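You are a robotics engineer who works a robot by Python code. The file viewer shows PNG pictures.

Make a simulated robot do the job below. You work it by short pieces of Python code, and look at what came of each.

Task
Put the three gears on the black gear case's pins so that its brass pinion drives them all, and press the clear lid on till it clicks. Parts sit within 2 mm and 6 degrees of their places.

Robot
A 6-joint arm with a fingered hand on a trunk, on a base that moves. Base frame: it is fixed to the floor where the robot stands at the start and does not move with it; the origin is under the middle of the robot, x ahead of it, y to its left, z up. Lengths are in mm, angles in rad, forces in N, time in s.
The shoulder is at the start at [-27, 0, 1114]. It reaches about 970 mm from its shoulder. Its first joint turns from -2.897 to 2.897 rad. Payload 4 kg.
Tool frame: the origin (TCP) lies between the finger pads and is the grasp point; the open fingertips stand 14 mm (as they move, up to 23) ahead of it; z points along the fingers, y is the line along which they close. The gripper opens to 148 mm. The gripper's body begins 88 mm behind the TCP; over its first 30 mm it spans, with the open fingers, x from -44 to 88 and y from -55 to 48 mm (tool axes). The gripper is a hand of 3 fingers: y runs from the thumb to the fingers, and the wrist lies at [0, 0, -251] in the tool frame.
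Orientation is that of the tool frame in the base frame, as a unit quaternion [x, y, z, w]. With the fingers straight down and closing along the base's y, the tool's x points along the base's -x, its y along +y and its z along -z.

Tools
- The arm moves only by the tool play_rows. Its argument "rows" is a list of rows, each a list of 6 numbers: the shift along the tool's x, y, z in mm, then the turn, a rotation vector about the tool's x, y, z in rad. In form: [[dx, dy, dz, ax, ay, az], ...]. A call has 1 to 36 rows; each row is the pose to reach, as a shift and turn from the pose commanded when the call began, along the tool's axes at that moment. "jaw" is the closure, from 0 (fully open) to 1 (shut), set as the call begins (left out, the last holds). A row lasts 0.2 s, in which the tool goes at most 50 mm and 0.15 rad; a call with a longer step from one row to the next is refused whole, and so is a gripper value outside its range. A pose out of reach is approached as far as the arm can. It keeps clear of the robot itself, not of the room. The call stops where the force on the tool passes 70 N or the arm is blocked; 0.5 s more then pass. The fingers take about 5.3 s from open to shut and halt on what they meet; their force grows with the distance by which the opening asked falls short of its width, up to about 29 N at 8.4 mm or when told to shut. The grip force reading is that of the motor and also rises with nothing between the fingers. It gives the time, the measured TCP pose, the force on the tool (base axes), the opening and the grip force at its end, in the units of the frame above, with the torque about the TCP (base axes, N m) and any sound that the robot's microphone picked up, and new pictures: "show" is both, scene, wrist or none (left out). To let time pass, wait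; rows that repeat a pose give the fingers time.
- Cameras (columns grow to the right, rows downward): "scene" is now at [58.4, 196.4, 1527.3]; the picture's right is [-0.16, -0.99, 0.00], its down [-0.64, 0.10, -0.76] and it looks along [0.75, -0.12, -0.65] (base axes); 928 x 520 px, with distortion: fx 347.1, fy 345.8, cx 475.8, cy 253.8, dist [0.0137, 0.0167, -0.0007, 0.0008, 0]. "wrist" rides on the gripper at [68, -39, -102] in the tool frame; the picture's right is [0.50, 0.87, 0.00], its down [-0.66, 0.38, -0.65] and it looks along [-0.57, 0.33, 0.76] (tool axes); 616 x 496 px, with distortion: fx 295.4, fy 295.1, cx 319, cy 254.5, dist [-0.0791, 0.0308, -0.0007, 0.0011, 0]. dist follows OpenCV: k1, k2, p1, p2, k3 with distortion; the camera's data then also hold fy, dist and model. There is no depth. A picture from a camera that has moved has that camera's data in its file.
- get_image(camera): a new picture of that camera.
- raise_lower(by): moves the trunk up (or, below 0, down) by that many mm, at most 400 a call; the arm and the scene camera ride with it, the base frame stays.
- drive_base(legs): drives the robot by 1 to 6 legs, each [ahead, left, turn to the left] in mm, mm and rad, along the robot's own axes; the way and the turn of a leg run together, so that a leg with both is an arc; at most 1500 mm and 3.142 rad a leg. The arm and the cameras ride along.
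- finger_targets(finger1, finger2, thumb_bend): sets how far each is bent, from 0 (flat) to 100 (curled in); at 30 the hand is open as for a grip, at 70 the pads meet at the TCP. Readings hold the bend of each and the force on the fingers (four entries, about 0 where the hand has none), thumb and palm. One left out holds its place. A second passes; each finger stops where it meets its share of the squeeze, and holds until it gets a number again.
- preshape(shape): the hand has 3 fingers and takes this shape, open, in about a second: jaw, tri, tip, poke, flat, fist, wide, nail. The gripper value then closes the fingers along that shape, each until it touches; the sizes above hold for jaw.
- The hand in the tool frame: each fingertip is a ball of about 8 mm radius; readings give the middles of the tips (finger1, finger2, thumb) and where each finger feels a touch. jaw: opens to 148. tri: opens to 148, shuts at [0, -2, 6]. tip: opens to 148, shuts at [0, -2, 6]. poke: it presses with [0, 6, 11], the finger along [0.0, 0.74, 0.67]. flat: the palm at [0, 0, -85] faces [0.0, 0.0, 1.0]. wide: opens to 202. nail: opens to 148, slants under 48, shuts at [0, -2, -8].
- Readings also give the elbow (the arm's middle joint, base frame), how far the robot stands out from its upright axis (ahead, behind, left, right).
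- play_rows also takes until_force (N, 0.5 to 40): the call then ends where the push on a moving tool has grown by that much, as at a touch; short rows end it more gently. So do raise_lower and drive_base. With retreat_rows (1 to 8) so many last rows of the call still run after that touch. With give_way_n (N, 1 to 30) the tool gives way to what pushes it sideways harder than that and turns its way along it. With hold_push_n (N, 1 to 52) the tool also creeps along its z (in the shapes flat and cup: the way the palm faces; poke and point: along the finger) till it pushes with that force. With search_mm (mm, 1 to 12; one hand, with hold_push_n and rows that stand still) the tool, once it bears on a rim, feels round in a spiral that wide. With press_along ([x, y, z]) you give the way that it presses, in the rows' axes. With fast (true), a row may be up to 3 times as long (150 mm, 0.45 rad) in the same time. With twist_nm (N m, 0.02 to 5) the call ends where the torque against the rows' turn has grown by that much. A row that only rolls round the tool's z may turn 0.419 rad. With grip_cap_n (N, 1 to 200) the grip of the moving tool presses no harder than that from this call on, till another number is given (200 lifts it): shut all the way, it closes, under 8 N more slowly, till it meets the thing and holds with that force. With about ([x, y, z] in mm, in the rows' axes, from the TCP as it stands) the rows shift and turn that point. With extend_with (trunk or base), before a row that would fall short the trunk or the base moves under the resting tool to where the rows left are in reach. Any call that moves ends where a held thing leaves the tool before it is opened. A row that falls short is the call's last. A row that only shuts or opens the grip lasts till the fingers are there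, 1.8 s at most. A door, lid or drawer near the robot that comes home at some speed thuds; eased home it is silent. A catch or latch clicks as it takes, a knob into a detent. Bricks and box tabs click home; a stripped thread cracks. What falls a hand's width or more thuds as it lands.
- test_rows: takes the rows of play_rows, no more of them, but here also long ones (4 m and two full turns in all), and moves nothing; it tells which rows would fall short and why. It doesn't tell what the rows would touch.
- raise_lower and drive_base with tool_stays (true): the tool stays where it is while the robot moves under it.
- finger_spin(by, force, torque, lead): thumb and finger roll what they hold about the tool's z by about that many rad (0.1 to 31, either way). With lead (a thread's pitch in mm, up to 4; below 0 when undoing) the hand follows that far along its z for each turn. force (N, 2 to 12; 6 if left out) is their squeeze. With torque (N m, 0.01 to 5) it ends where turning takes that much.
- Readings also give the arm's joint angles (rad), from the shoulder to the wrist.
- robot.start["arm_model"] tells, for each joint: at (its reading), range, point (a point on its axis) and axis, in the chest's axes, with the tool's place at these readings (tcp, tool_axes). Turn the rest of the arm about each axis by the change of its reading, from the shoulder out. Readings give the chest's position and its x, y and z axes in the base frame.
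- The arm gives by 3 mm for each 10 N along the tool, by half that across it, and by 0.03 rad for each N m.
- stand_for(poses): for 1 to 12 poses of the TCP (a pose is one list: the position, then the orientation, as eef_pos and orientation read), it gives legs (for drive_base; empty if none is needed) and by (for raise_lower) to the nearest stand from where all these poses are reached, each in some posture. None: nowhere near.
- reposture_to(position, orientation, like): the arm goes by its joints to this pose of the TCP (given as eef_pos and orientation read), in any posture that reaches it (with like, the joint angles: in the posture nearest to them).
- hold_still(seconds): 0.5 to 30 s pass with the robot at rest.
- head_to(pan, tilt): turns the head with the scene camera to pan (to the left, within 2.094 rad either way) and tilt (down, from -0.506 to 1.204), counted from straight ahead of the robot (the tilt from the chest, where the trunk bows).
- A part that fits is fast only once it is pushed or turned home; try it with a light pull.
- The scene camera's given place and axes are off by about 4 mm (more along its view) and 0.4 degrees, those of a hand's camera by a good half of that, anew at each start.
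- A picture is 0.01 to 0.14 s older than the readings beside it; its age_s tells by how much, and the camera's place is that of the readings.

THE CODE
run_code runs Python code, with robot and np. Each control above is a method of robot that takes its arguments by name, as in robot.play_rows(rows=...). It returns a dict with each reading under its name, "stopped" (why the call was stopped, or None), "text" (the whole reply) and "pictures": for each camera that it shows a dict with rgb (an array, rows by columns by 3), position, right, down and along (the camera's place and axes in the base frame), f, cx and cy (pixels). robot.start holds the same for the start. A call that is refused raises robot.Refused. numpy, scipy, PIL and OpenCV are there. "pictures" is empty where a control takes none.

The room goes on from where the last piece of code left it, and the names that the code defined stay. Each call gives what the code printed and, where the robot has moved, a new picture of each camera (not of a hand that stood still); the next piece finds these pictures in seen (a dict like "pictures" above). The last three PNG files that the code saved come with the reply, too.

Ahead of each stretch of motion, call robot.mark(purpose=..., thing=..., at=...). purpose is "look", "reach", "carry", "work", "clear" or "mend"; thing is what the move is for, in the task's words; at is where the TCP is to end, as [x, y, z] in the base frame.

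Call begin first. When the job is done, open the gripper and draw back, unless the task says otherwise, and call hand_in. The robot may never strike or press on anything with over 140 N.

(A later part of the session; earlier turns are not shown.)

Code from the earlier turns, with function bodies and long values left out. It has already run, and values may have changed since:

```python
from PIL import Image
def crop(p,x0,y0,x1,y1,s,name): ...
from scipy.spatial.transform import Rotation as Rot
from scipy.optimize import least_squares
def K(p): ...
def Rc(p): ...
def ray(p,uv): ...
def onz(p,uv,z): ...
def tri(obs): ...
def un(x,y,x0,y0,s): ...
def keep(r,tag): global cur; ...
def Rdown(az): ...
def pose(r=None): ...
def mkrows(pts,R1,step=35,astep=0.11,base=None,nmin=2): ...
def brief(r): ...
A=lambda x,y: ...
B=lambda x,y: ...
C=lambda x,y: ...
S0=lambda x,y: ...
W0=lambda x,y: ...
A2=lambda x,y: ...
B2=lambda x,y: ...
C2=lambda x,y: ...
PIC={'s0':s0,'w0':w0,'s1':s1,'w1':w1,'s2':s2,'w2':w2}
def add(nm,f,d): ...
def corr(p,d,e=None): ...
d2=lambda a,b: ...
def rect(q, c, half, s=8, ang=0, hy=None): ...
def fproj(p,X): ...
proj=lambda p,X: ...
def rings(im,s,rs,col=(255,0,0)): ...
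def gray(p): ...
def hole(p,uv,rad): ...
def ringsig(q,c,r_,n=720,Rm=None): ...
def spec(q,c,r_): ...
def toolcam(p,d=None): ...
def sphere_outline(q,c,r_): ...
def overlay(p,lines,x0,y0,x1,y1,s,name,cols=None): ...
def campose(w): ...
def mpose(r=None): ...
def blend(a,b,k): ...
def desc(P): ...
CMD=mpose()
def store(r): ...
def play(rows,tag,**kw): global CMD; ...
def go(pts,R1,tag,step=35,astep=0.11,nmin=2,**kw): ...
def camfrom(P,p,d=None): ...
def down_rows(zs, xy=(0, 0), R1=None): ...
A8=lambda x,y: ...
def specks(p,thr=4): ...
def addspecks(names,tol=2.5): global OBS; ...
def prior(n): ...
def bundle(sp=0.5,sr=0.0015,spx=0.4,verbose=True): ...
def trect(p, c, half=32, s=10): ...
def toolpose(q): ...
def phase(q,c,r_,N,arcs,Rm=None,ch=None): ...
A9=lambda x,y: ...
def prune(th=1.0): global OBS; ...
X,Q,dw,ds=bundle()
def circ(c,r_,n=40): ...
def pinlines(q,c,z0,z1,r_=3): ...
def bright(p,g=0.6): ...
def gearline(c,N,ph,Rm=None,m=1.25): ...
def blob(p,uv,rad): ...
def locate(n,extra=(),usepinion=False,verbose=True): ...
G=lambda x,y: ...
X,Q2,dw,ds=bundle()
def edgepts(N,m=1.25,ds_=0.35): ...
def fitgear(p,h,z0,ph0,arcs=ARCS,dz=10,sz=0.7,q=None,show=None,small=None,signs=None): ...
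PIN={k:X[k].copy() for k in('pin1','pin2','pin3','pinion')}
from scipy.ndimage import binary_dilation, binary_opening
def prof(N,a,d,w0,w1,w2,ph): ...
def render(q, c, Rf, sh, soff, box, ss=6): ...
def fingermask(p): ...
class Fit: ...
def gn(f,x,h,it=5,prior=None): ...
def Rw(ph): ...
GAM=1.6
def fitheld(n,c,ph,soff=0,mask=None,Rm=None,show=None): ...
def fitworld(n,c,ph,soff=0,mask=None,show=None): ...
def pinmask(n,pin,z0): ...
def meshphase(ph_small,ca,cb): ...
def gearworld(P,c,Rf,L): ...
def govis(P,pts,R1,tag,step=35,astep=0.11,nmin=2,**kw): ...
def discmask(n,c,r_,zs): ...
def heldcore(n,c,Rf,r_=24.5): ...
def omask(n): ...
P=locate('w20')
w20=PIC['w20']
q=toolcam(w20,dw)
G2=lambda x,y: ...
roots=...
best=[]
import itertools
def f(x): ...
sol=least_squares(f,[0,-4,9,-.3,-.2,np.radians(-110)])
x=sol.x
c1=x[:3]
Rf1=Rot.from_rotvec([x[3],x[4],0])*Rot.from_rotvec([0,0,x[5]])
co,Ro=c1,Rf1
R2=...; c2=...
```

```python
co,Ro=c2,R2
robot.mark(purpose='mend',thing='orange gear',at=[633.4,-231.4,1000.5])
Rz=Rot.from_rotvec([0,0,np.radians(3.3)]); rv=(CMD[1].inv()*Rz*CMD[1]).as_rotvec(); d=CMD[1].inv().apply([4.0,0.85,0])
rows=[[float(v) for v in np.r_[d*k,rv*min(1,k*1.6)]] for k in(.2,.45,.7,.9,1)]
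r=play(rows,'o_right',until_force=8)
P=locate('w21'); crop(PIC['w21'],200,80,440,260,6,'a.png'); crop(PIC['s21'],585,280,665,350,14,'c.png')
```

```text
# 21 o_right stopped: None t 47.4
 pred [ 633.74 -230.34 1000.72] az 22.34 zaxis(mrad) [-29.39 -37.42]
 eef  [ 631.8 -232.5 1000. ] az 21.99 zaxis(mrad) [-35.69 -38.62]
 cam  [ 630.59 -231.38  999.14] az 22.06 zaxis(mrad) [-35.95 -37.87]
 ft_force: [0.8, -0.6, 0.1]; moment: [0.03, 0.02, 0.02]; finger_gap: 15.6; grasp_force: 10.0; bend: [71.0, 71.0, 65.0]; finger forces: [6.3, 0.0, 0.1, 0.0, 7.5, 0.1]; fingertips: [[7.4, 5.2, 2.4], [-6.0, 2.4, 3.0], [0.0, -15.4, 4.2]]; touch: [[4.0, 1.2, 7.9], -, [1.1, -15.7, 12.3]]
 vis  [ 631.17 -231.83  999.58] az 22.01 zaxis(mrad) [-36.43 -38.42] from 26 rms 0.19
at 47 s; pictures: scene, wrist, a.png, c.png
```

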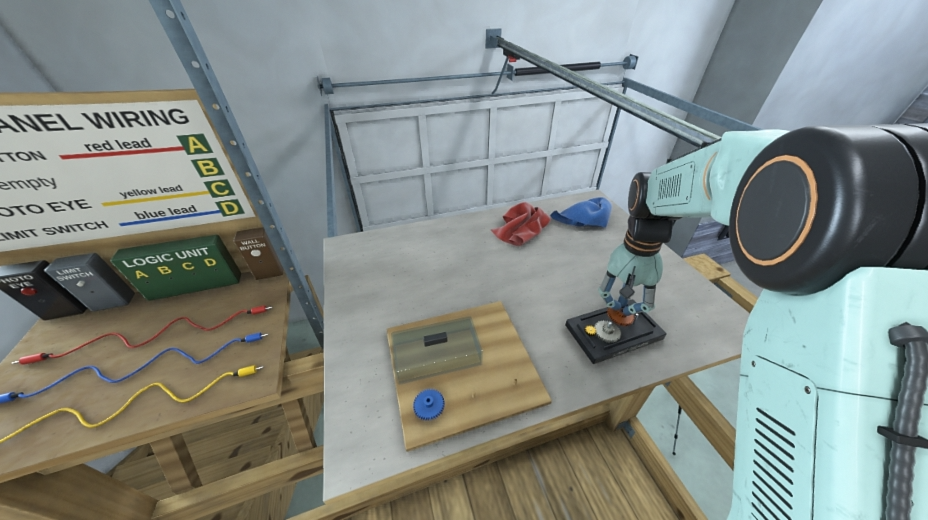

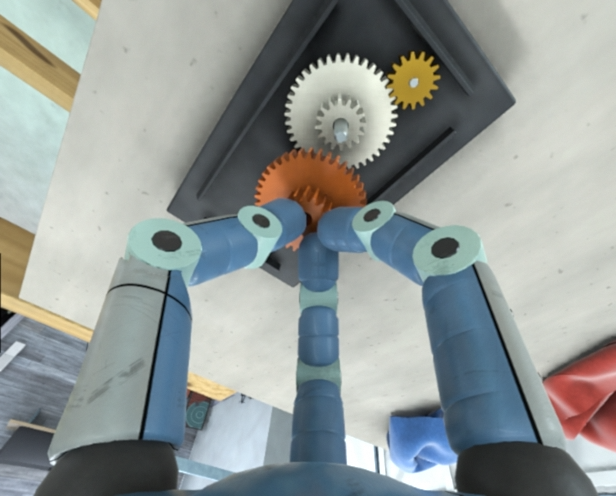

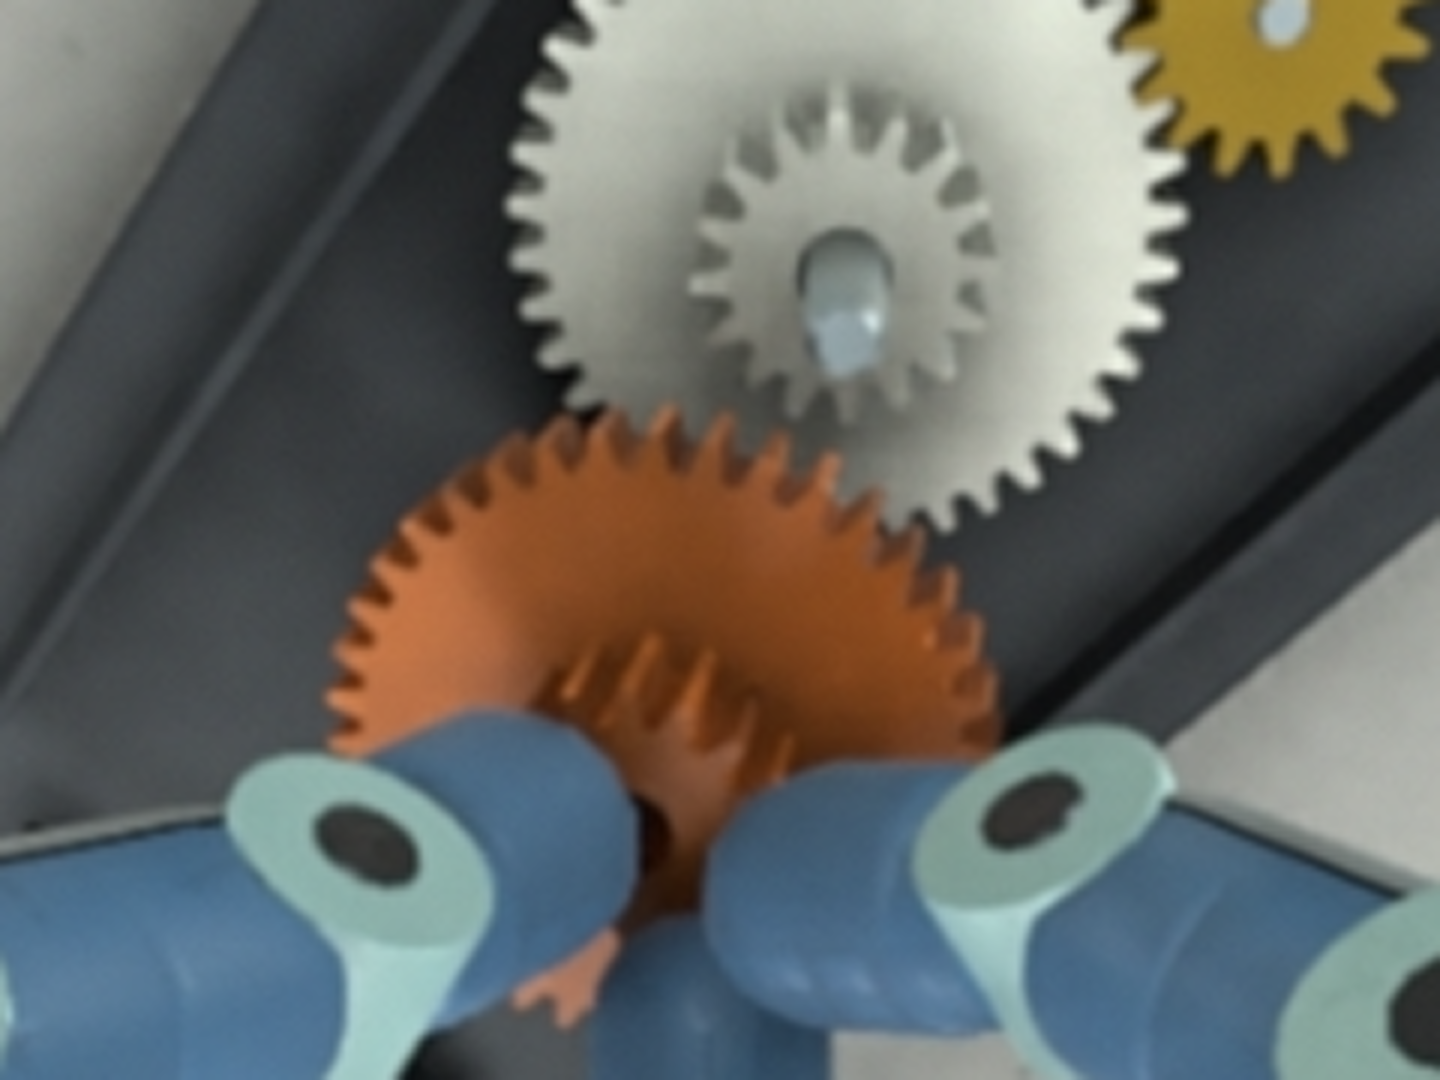

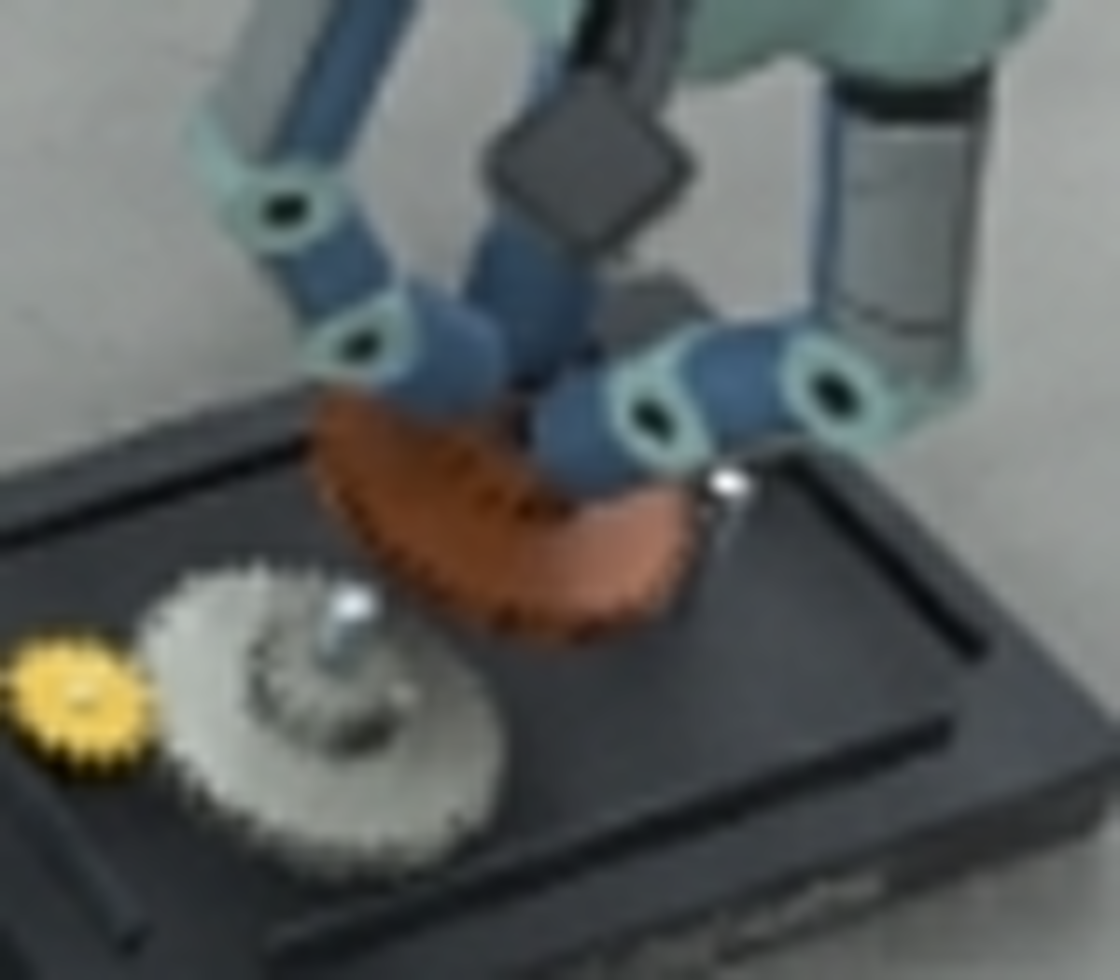

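```python
c0=co+[0,-.7,.6]
for dph in (-3,0,3):
    c2,R2=fitheld('w21',c0,dph,0,Rm=Ro,mask=omask('w21')); gearworld(P,c2,R2,25)
```

```text
w21 top [ 2.28 -7.35  7.5 ] axis deg [0.77 9.57] phase -78.32 sd [0.04 0.04 0.08] [0.17 0.17 0.08] rms 0.229
gear top [ 623.23 -232.76  992.39] bottom [ 626.07 -231.84  967.57] axis deg [6.51 2.12] phase -169.39 mod9 1.61
w21 top [ 2.42 -7.9   7.32] axis deg [-0.09 10.72] phase -73.96 sd [0.02 0.02 0.03] [0.05 0.06 0.03] rms 0.091
gear top [ 622.67 -232.83  992.59] bottom [ 626.12 -232.06  967.84] axis deg [7.91 1.77] phase -173.68 mod9 6.32
w21 top [ 2.65 -8.02  6.81] axis deg [-0.13 11.14] phase -74.01 sd [0.02 0.02 0.04] [0.06 0.08 0.03] rms 0.098
gear top [ 622.5  -232.64  993.11] bottom [ 626.12 -231.82  968.38] axis deg [8.31 1.89] phase -173.62 mod9 6.38
at 47 s; pictures: none, as the robot has not moved
```

```python
co,Ro=fitheld('w21',c0,0,0,Rm=Ro,mask=omask('w21'))
robot.mark(purpose='mend',thing='orange gear',at=[634.2,-231,999.6])
Rz=Rot.from_rotvec([0,0,np.radians(2.2)]); rv=(CMD[1].inv()*Rz*CMD[1]).as_rotvec(); d=CMD[1].inv().apply([3.0,1.0,0])
rows=[[float(v) for v in np.r_[d*k,rv*min(1,k*1.6)]] for k in(.3,.6,.85,1)]
r=play(rows,'o_right2',until_force=8)
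P=locate('w22'); crop(PIC['w22'],200,80,440,260,6,'a.png'); crop(PIC['s22'],585,280,665,350,14,'c.png')
```

```text
w21 top [ 2.42 -7.9   7.32] axis deg [-0.09 10.72] phase -73.96 sd [0.02 0.02 0.03] [0.05 0.06 0.03] rms 0.091
# 22 o_right2 stopped: None t 48.4
 pred [ 635.98 -229.82 1000.38] az 24.44 zaxis(mrad) [-29.85 -38.84]
 eef  [ 634.6 -231.4  998.8] az 24.56 zaxis(mrad) [-29.3  -38.23]
 cam  [ 634.   -229.32  998.98] az 24.46 zaxis(mrad) [-29.83 -40.71]
 ft_force: [-1.3, 1.2, -0.3]; moment: [-0.01, 0.04, -0.02]; finger_gap: 15.0; grasp_force: 9.7; bend: [71.0, 72.0, 65.0]; finger forces: [6.8, 0.0, 0.0, 0.0, 4.5, 0.0]; fingertips: [[7.8, 4.0, 3.0], [-5.7, 2.4, 3.6], [0.0, -15.4, 4.2]]; touch: [[4.9, 1.1, 7.5], -, [1.5, -15.2, 12.6]]
 vis  [ 634.44 -230.77  999.08] az 24.44 zaxis(mrad) [-29.7  -41.03] from 26 rms 0.22
at 48 s; pictures: scene, wrist, a.png, c.png
```

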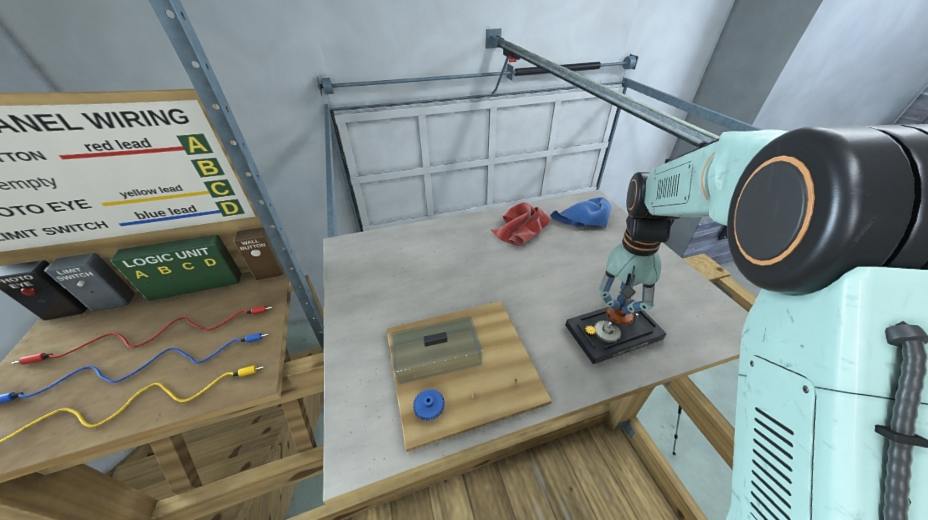

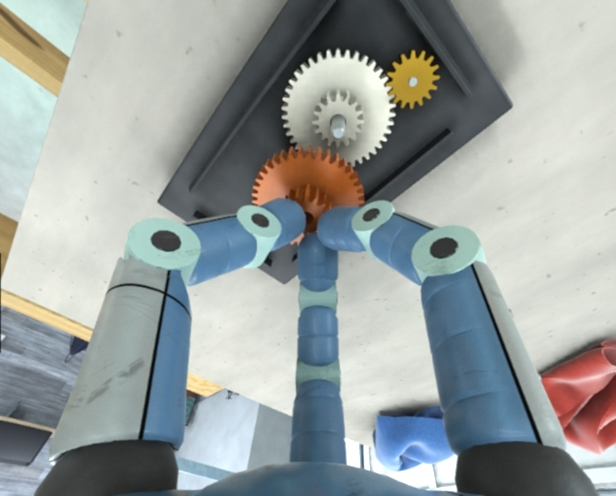

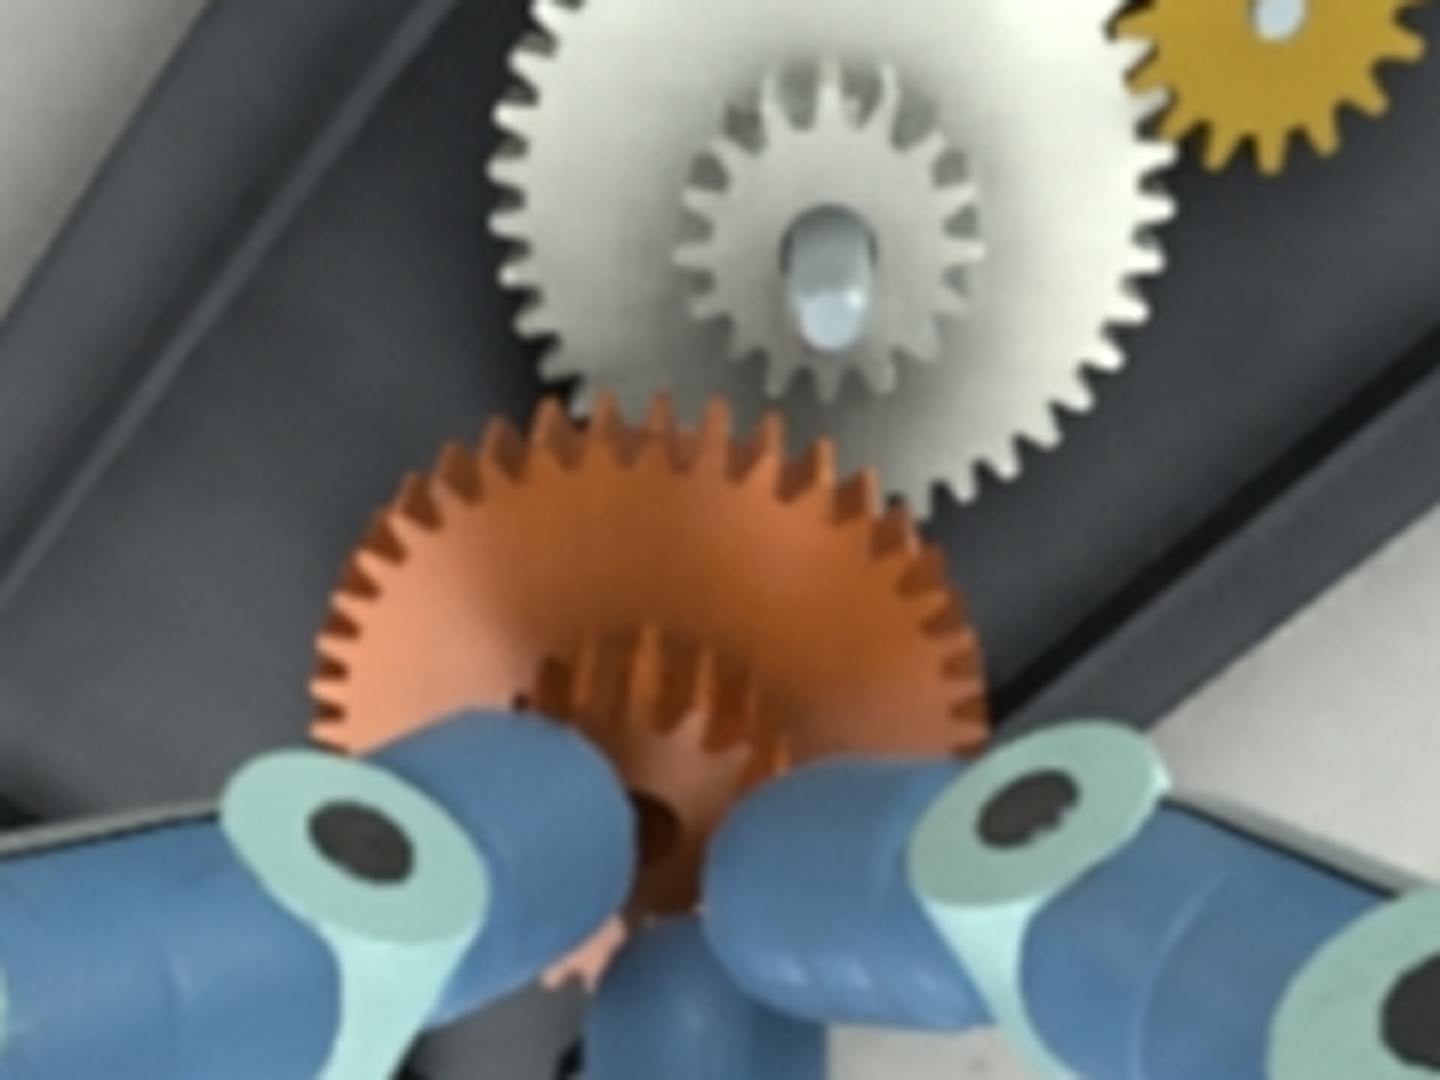

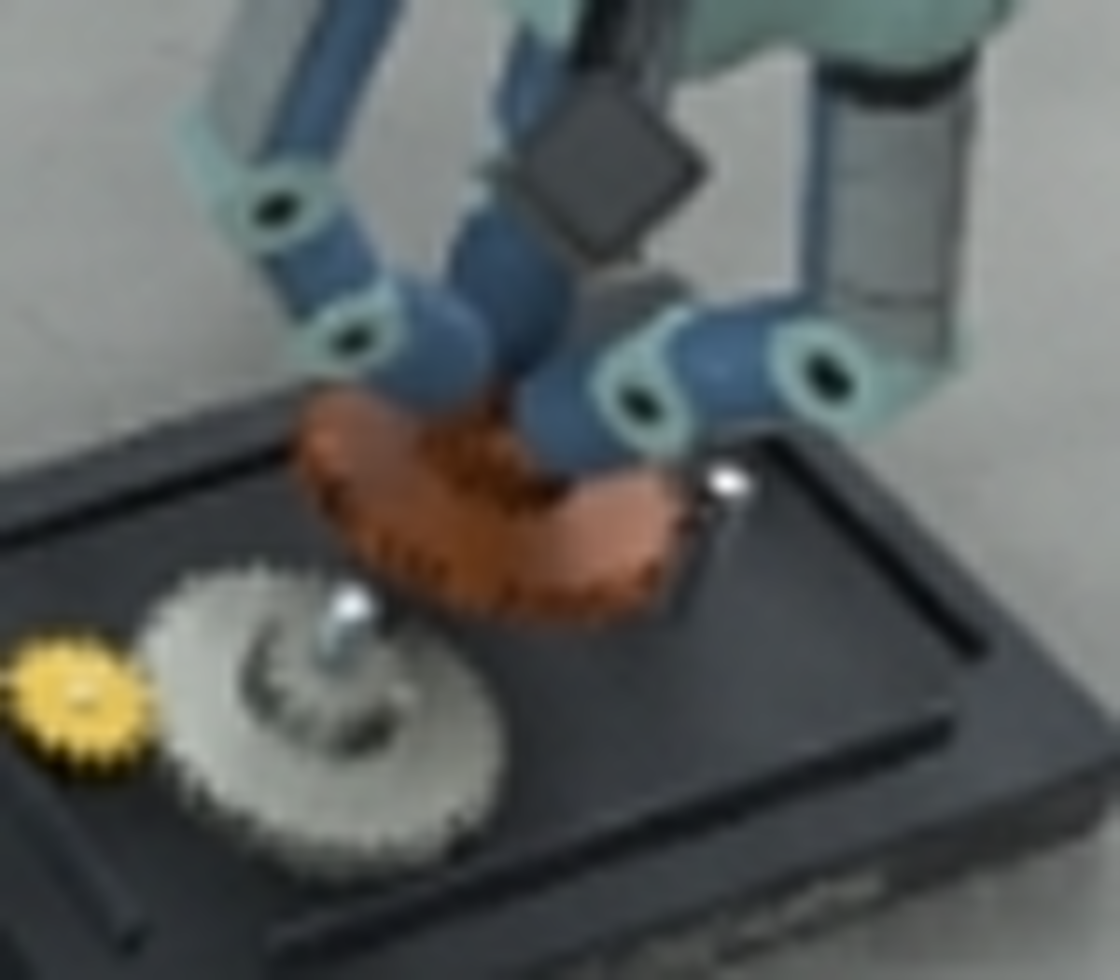

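```python
co,Ro=fitheld('w22',co,-74.5,0,Rm=Rot.from_rotvec([-.04,0,0]),mask=omask('w22')); gearworld(P,co,Ro,25);
```

```text
w22 top [ 2.1  -7.57  7.02] axis deg [4.71 3.73] phase -76.03 sd [0.04 0.03 0.06] [0.15 0.16 0.07] rms 0.199
gear top [ 626.47 -232.28  992.35] bottom [ 626.36 -230.76  967.4 ] axis deg [-0.25  3.49] phase -169.45 mod9 1.55
at 48 s; pictures: none, as the robot has not moved
```

```python
res=[]
for ph in (-73,-71,-69):
    c2,R2=fitheld('w22',co,ph,0,Rm=Rot.from_rotvec([-.04,0.02,0]),mask=omask('w22')); gearworld(P,c2,R2,25); res.append((c2,R2))
```

```text
w22 top [ 2.33 -7.25  6.98] axis deg [3.64 2.01] phase -74.96 sd [0.04 0.03 0.07] [0.17 0.15 0.08] rms 0.221
gear top [ 626.67 -231.94  992.37] bottom [ 626.07 -231.16  967.39] axis deg [-1.37  1.8 ] phase -170.57 mod9 0.43
w22 top [ 2.66 -7.41  7.82] axis deg [3.29 2.24] phase -72.4 sd [0.02 0.01 0.03] [0.06 0.07 0.03] rms 0.085
gear top [ 626.36 -231.74  991.52] bottom [ 625.91 -231.06  966.53] axis deg [-1.02  1.57] phase -173.12 mod9 6.88
w22 top [ 2.15 -7.65  7.46] axis deg [3.74 3.68] phase -71.66 sd [0.03 0.02 0.04] [0.08 0.1  0.05] rms 0.124
gear top [ 626.36 -232.29  991.91] bottom [ 626.41 -231.16  966.94] axis deg [0.1  2.59] phase -173.82 mod9 6.18
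at 48 s; pictures: none, as the robot has not moved
```

```python
co,Ro=res[1]
robot.mark(purpose='carry',thing='orange gear',at=[634,-231,985])
Rz=Rot.from_rotvec([0,0,np.radians(1.3)])
r=play(down_rows([1,2.5,4.5,6.5,8.5,10,11.5,13,14],(-0.9,-0.2),Rz*CMD[1]),'o_mesh',until_force=5)
P=locate('w23'); crop(PIC['w23'],200,80,440,260,6,'a.png')
c2,R2=fitheld('w23',co,0,0,Rm=Ro,mask=omask('w23')); gearworld(P,c2,R2,25);
```

```text
# 23 o_mesh stopped: None t 50.7
 pred [ 634.57 -230.18  985.93] az 25.76 zaxis(mrad) [-28.87 -39.7 ]
 eef  [ 634.4 -230.7  987.1] az 25.80 zaxis(mrad) [-29.94 -40.23]
 cam  [ 633.17 -230.12  985.95] az 25.67 zaxis(mrad) [-28.63 -40.31]
 ft_force: [-1.7, -1.0, 0.3]; moment: [0.04, 0.01, -0.02]; finger_gap: 16.3; grasp_force: 6.4; bend: [71.0, 72.0, 64.0]; finger forces: [0.0, 0.0, 0.1, 0.1, 2.7, 0.0]; fingertips: [[8.5, 3.6, 2.8], [-5.3, 1.0, 2.0], [0.0, -15.4, 4.2]]; touch: [-, -, [0.4, -17.0, 13.1]]
 vis  [ 633.85 -230.51  986.3 ] az 25.74 zaxis(mrad) [-29.89 -41.02] from 24 rms 0.18
w23 top [ 2.39 -7.11  8.53] axis deg [2.25 0.72] phase -71.99 sd [0.02 0.02 0.03] [0.07 0.09 0.05] rms 0.1
gear top [ 626.16 -231.8   978.04] bottom [ 625.27 -231.81  953.06] axis deg [-2.04 -0.02] phase -172.27 mod9 7.73
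at 51 s; pictures: scene, wrist, a.png
```

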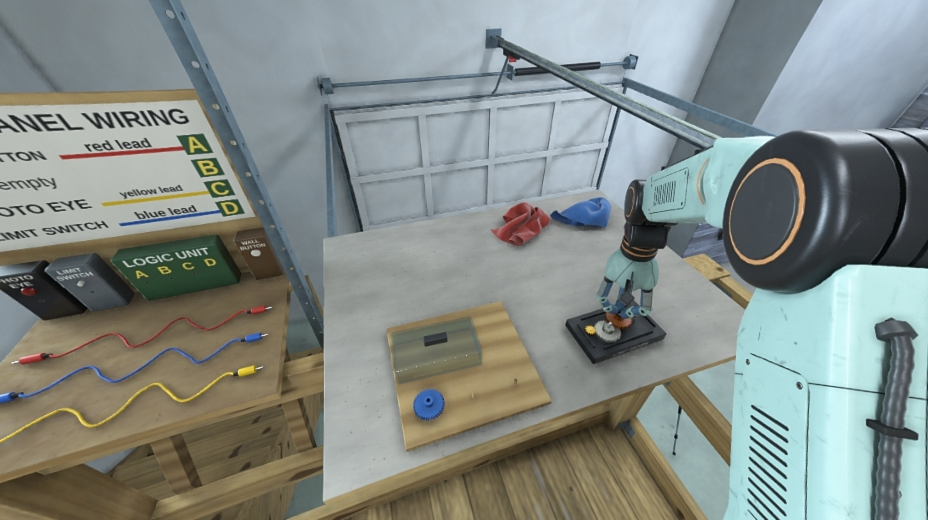

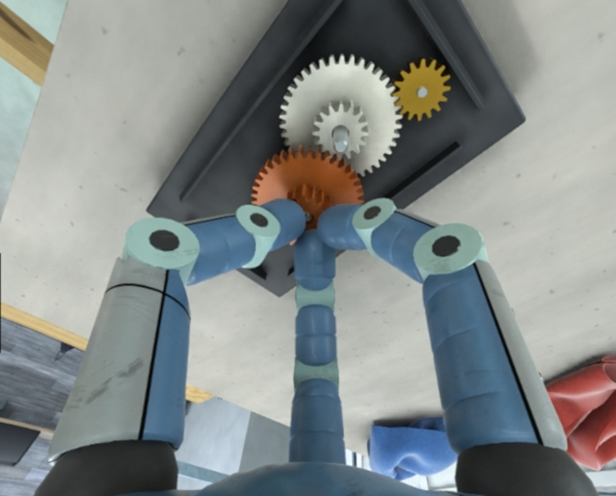

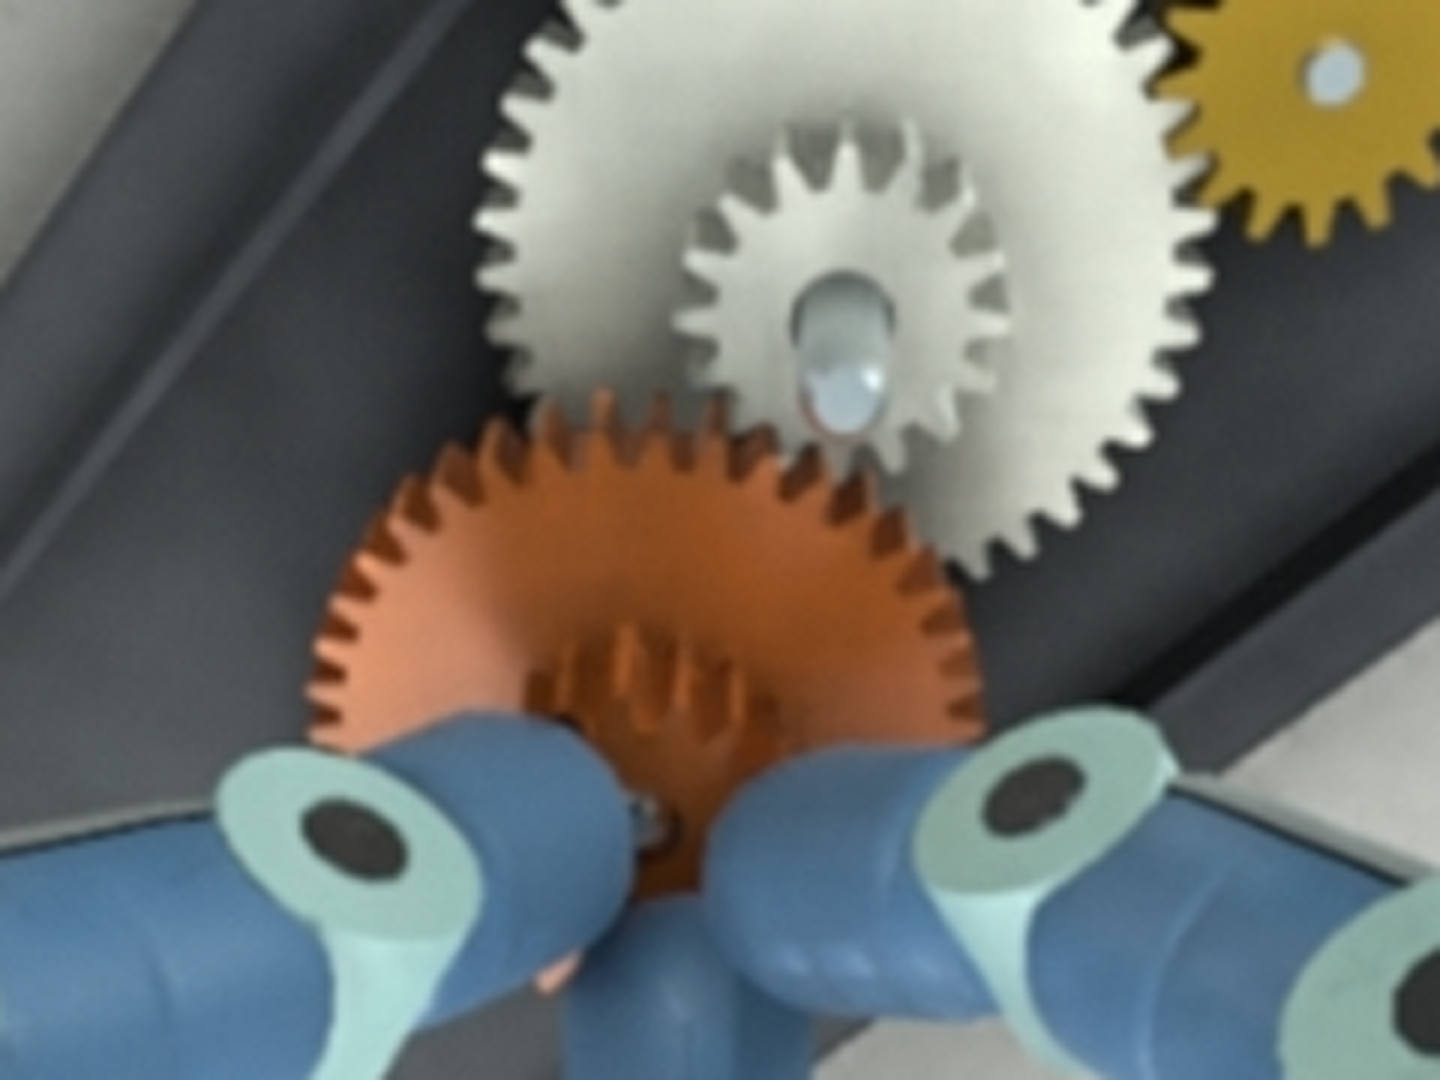

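```python
robot.mark(purpose='clear',thing='orange gear',at=[634,-231,986])
r=play([[0,0,0,0,0,0]],'o_open',jaw=0.80)
P=locate('w24'); crop(PIC['w24'],200,80,440,260,6,'a.png')
def redmask(n):
    im=PIC[n]['rgb'].astype(int); return (im[...,0]-im[...,2]>35)&(im[...,0]-im[...,1]>20)
n='w24'
m=fingermask(PIC[n])|pinmask(n,PIN['pin2'],972)|(discmask(n,PIN['pin1'],28,(947,955))&~discmask(n,PIN['pin2'],24,(962.5,)))
GO=fitworld(n,[625.4,-232,972.5],-172.2,mask=m,show='b.png')
```

```text
# 24 o_open stopped: None t 51.6
 pred [ 634.34 -230.25  986.11] az 25.75 zaxis(mrad) [-29.   -39.87]
 eef  [ 635.8 -230.6  987. ] az 25.80 zaxis(mrad) [-29.94 -40.23]
 cam  [ 633.67 -229.89  985.8 ] az 25.66 zaxis(mrad) [-27.68 -40.02]
 ft_force: [0.6, -0.2, 0.7]; mean force: [-0.66, -0.11, 0.27]; moment: [-0.02, 0.01, 0.0]; finger_gap: 29.0; grasp_force: 0.1; bend: [62.0, 62.0, 62.0]; finger forces: [0.0, 0.1, 0.0, 0.0, 0.0, 0.1]; fingertips: [[19.0, 11.0, 6.0], [-19.6, 11.3, 6.1], [-0.3, -22.5, 6.1]]
 vis  [ 634.4  -230.29  986.18] az 25.74 zaxis(mrad) [-28.81 -40.87] from 26 rms 0.17
w24 top [ 625.61 -232.06  971.31] axis deg [ 3.5  -1.89] phase -170.89 sd [0.04 0.04 0.08] [0.1  0.09 0.04] rms 0.286
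at 52 s; pictures: scene, wrist, a.png, b.png
```

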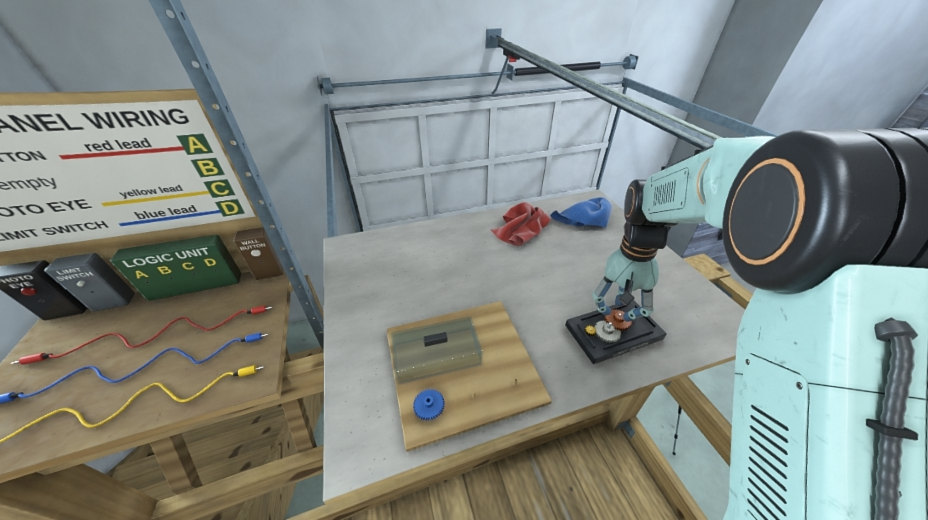

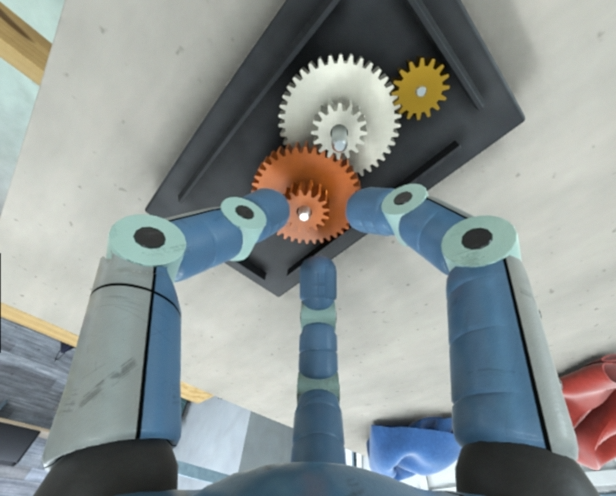

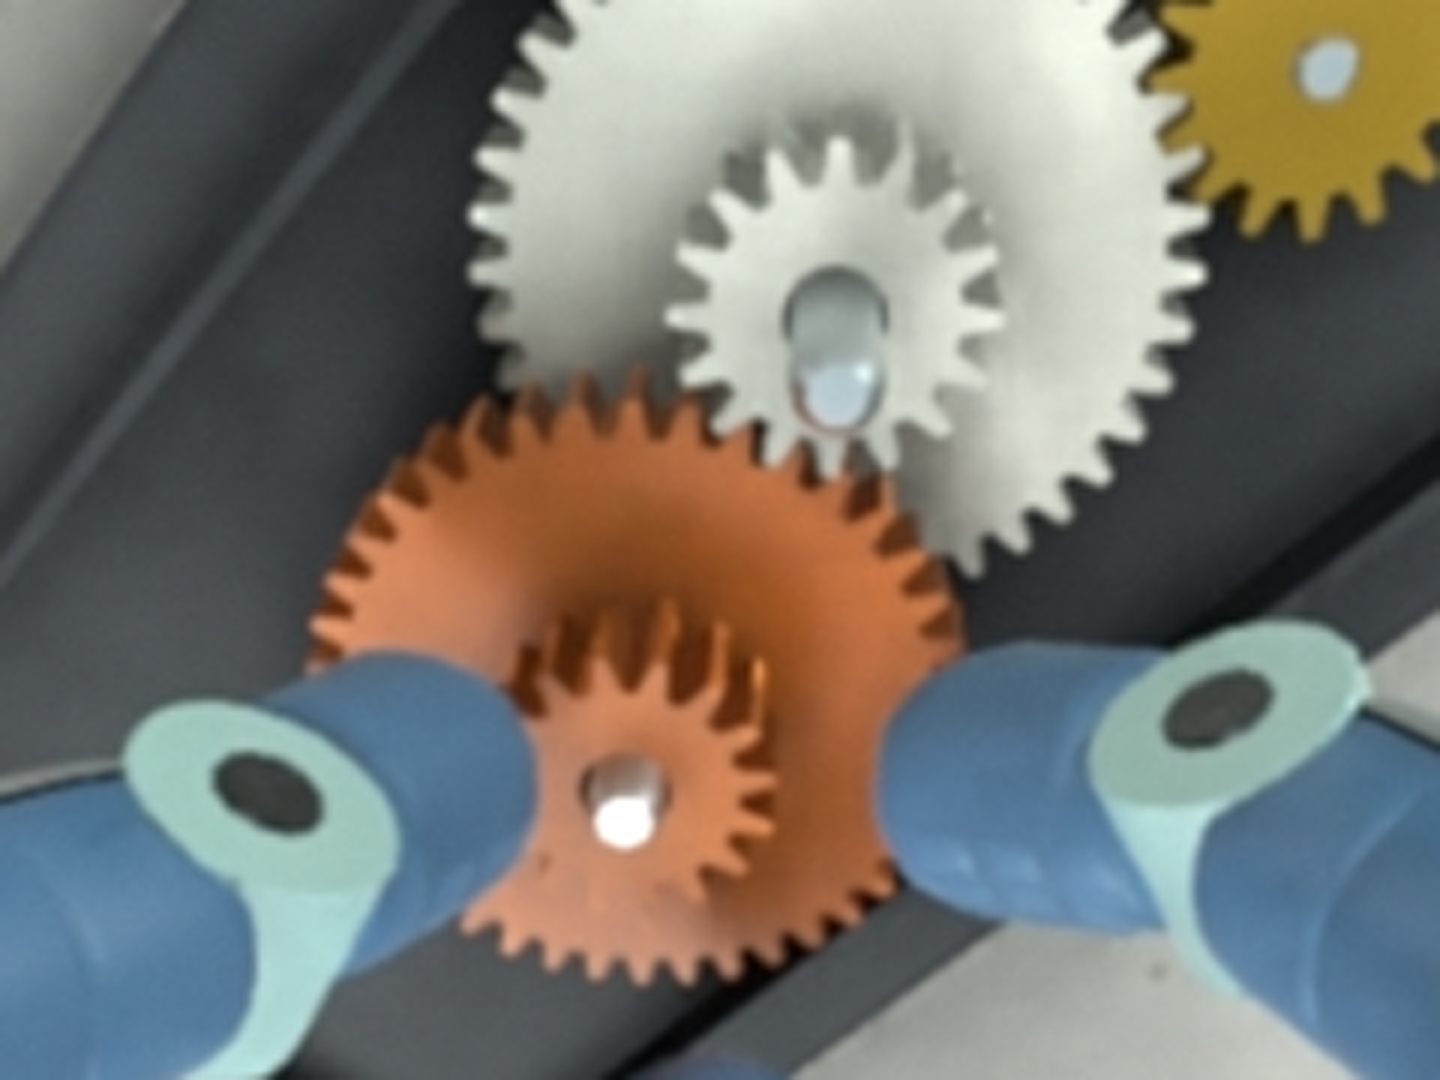

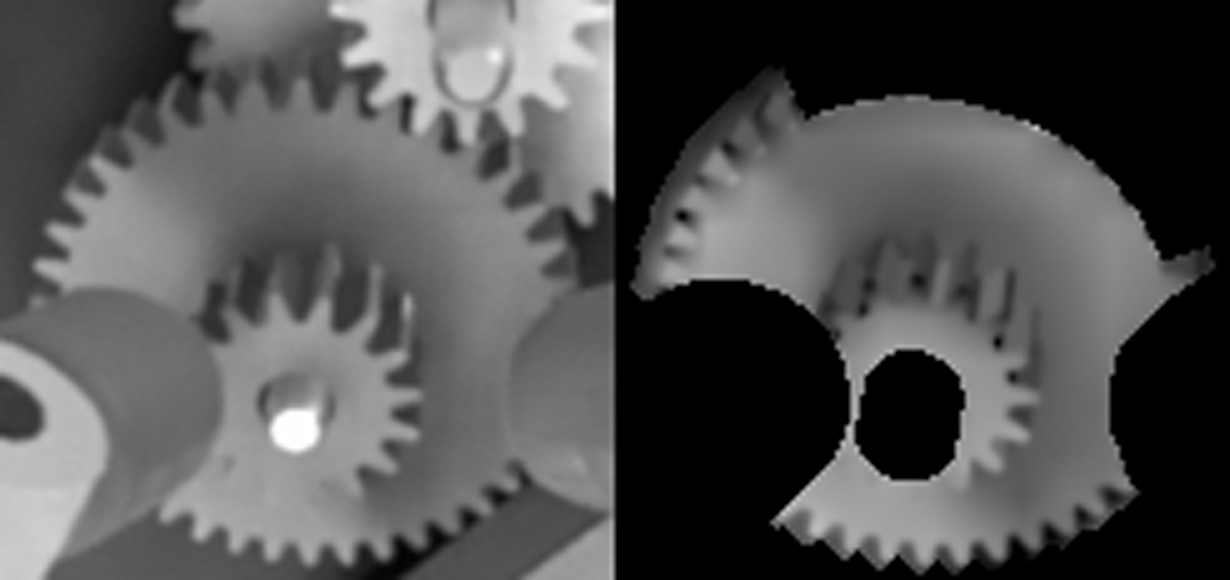

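```python
print(phase(Q[n],[625.4,-232,972.5],10,16,[(20,160)]),phase(Q[n],[625.4,-232,962.5],25,40,[(-70,10)]))
ps=phase(Q[n],[625.4,-232,972.5],10,16,[(20,160)])[0][1]; pw=phase(Q[n],[625.4,-232,962.5],25,40,[(-70,10)])[0][1]
def both(ps,pw): return min((pw+9*k for k in range(5)),key=lambda a:abs((a-ps+11.25)%22.5-11.25))
GO=fitworld(n,[625.4,-232,972.5],both(ps,pw),mask=m,show='b.png')
GW=fitworld(n,[606.8,-202,964.5],11.6,mask=fingermask(PIC[n])|pinmask(n,PIN['pin1'],963)|binary_dilation(PIC[n]['rgb'][...,0].astype(int)-PIC[n]['rgb'][...,2]>30,iterations=3))
Image.fromarray(rect(Q[n],[616,-215,963.5],60,10,hy=65)).save('a.png')
```

```text
[(38.3, -7.95)] [(25.9, 0.08)]
w24 top [ 625.5  -232.66  971.85] axis deg [3.28 1.26] phase 36.43 sd [0.03 0.03 0.07] [0.09 0.1  0.04] rms 0.262
w24 top [ 606.7  -202.02  964.75] axis deg [-0.01 -0.12] phase 11.6 sd [0.01 0.01 0.02] [0.03 0.03 0.01] rms 0.062
at 52 s; pictures: b.png, a.png
```

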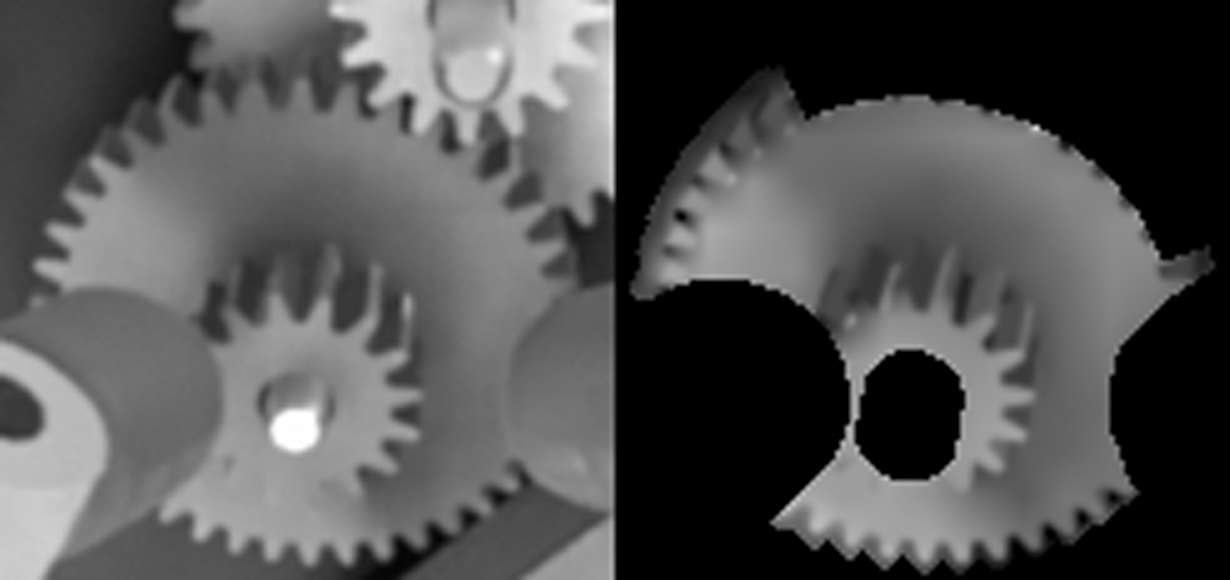

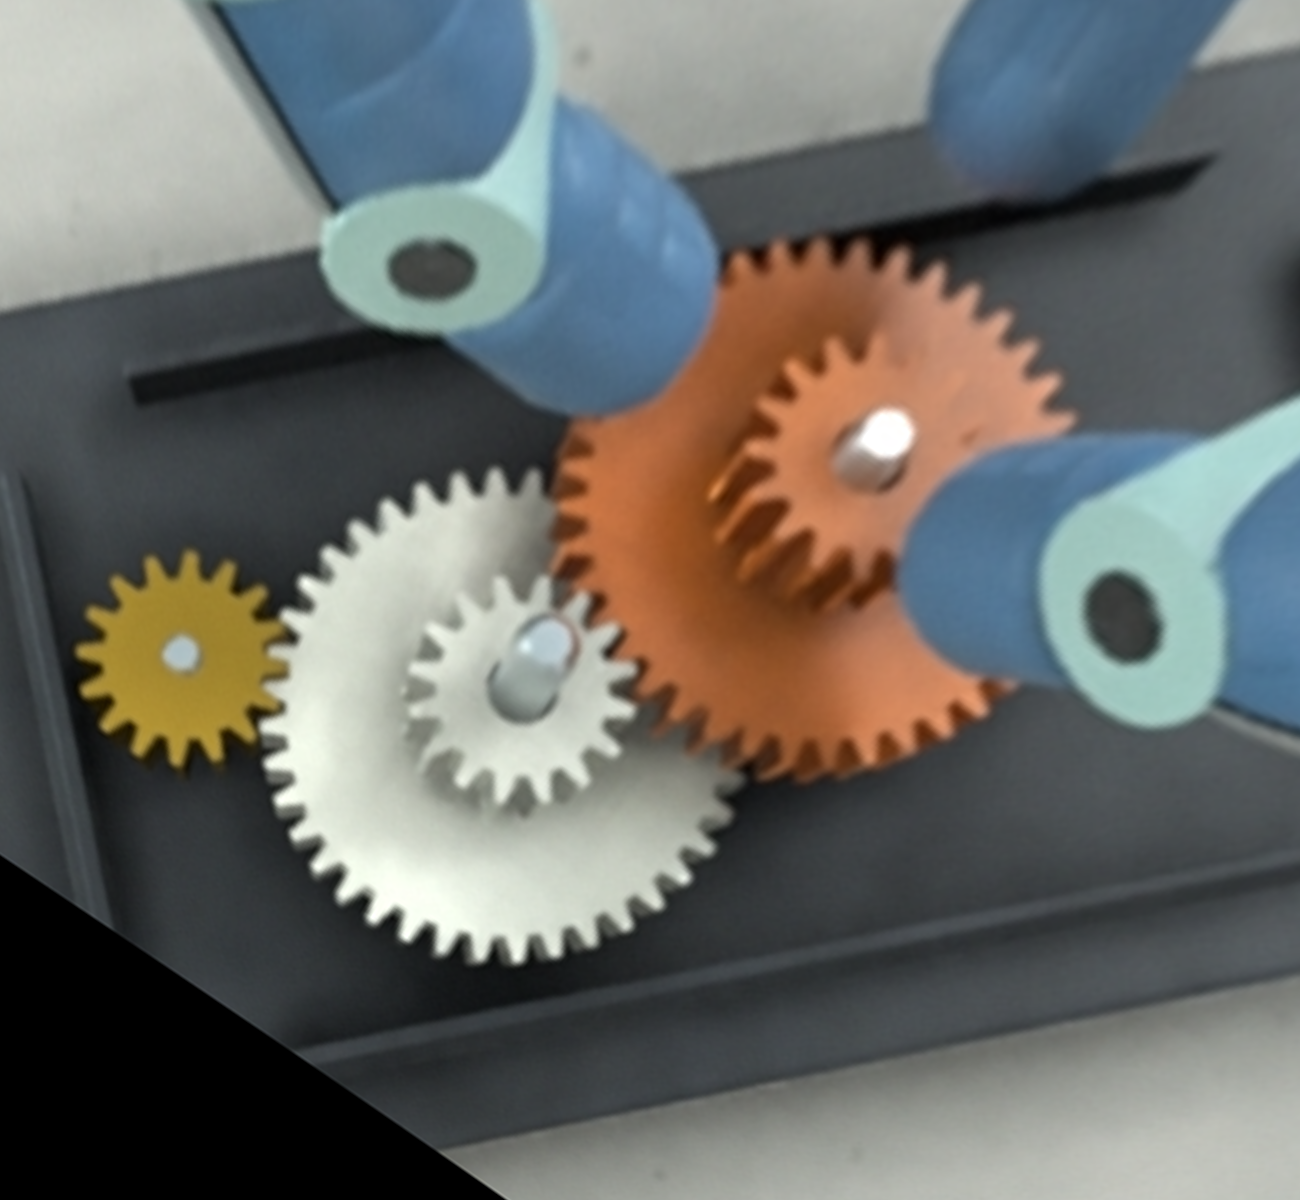

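```python
def scanworld(n,xy,zs,phs,soff,mask):
    out=[]
    F=Fit(PIC[n],Q[n],[xy[0],xy[1],np.mean(zs)],Rw(0),soff,mask,GAM)
    for z in zs:
        for ph in phs:
            out.append((round(float(np.sqrt(np.mean(F.res(np.array([0,0,z-np.mean(zs),0,0,-np.radians(ph)*20]))**2))/F.I[F.m].std()),3),float(z),float(ph)))
    out.sort(); print(out[:5]); return out[0]
_,z,ph=scanworld(n,(625.6,-231.8),np.arange(971,976.1,1),np.arange(0,45,1.5),0,m)
GO=fitworld(n,[625.6,-231.8,z],ph,mask=m,show='b.png')
```

```text
[(0.242, 975.0, 0.0), (0.249, 974.0, 19.5), (0.271, 974.0, 18.0), (0.278, 975.0, 18.0), (0.278, 975.0, 19.5)]
w24 top [ 625.54 -231.59  975.27] axis deg [-1.7   0.08] phase 0.14 sd [0.02 0.02 0.05] [0.06 0.05 0.02] rms 0.202
at 52 s; pictures: b.png
```

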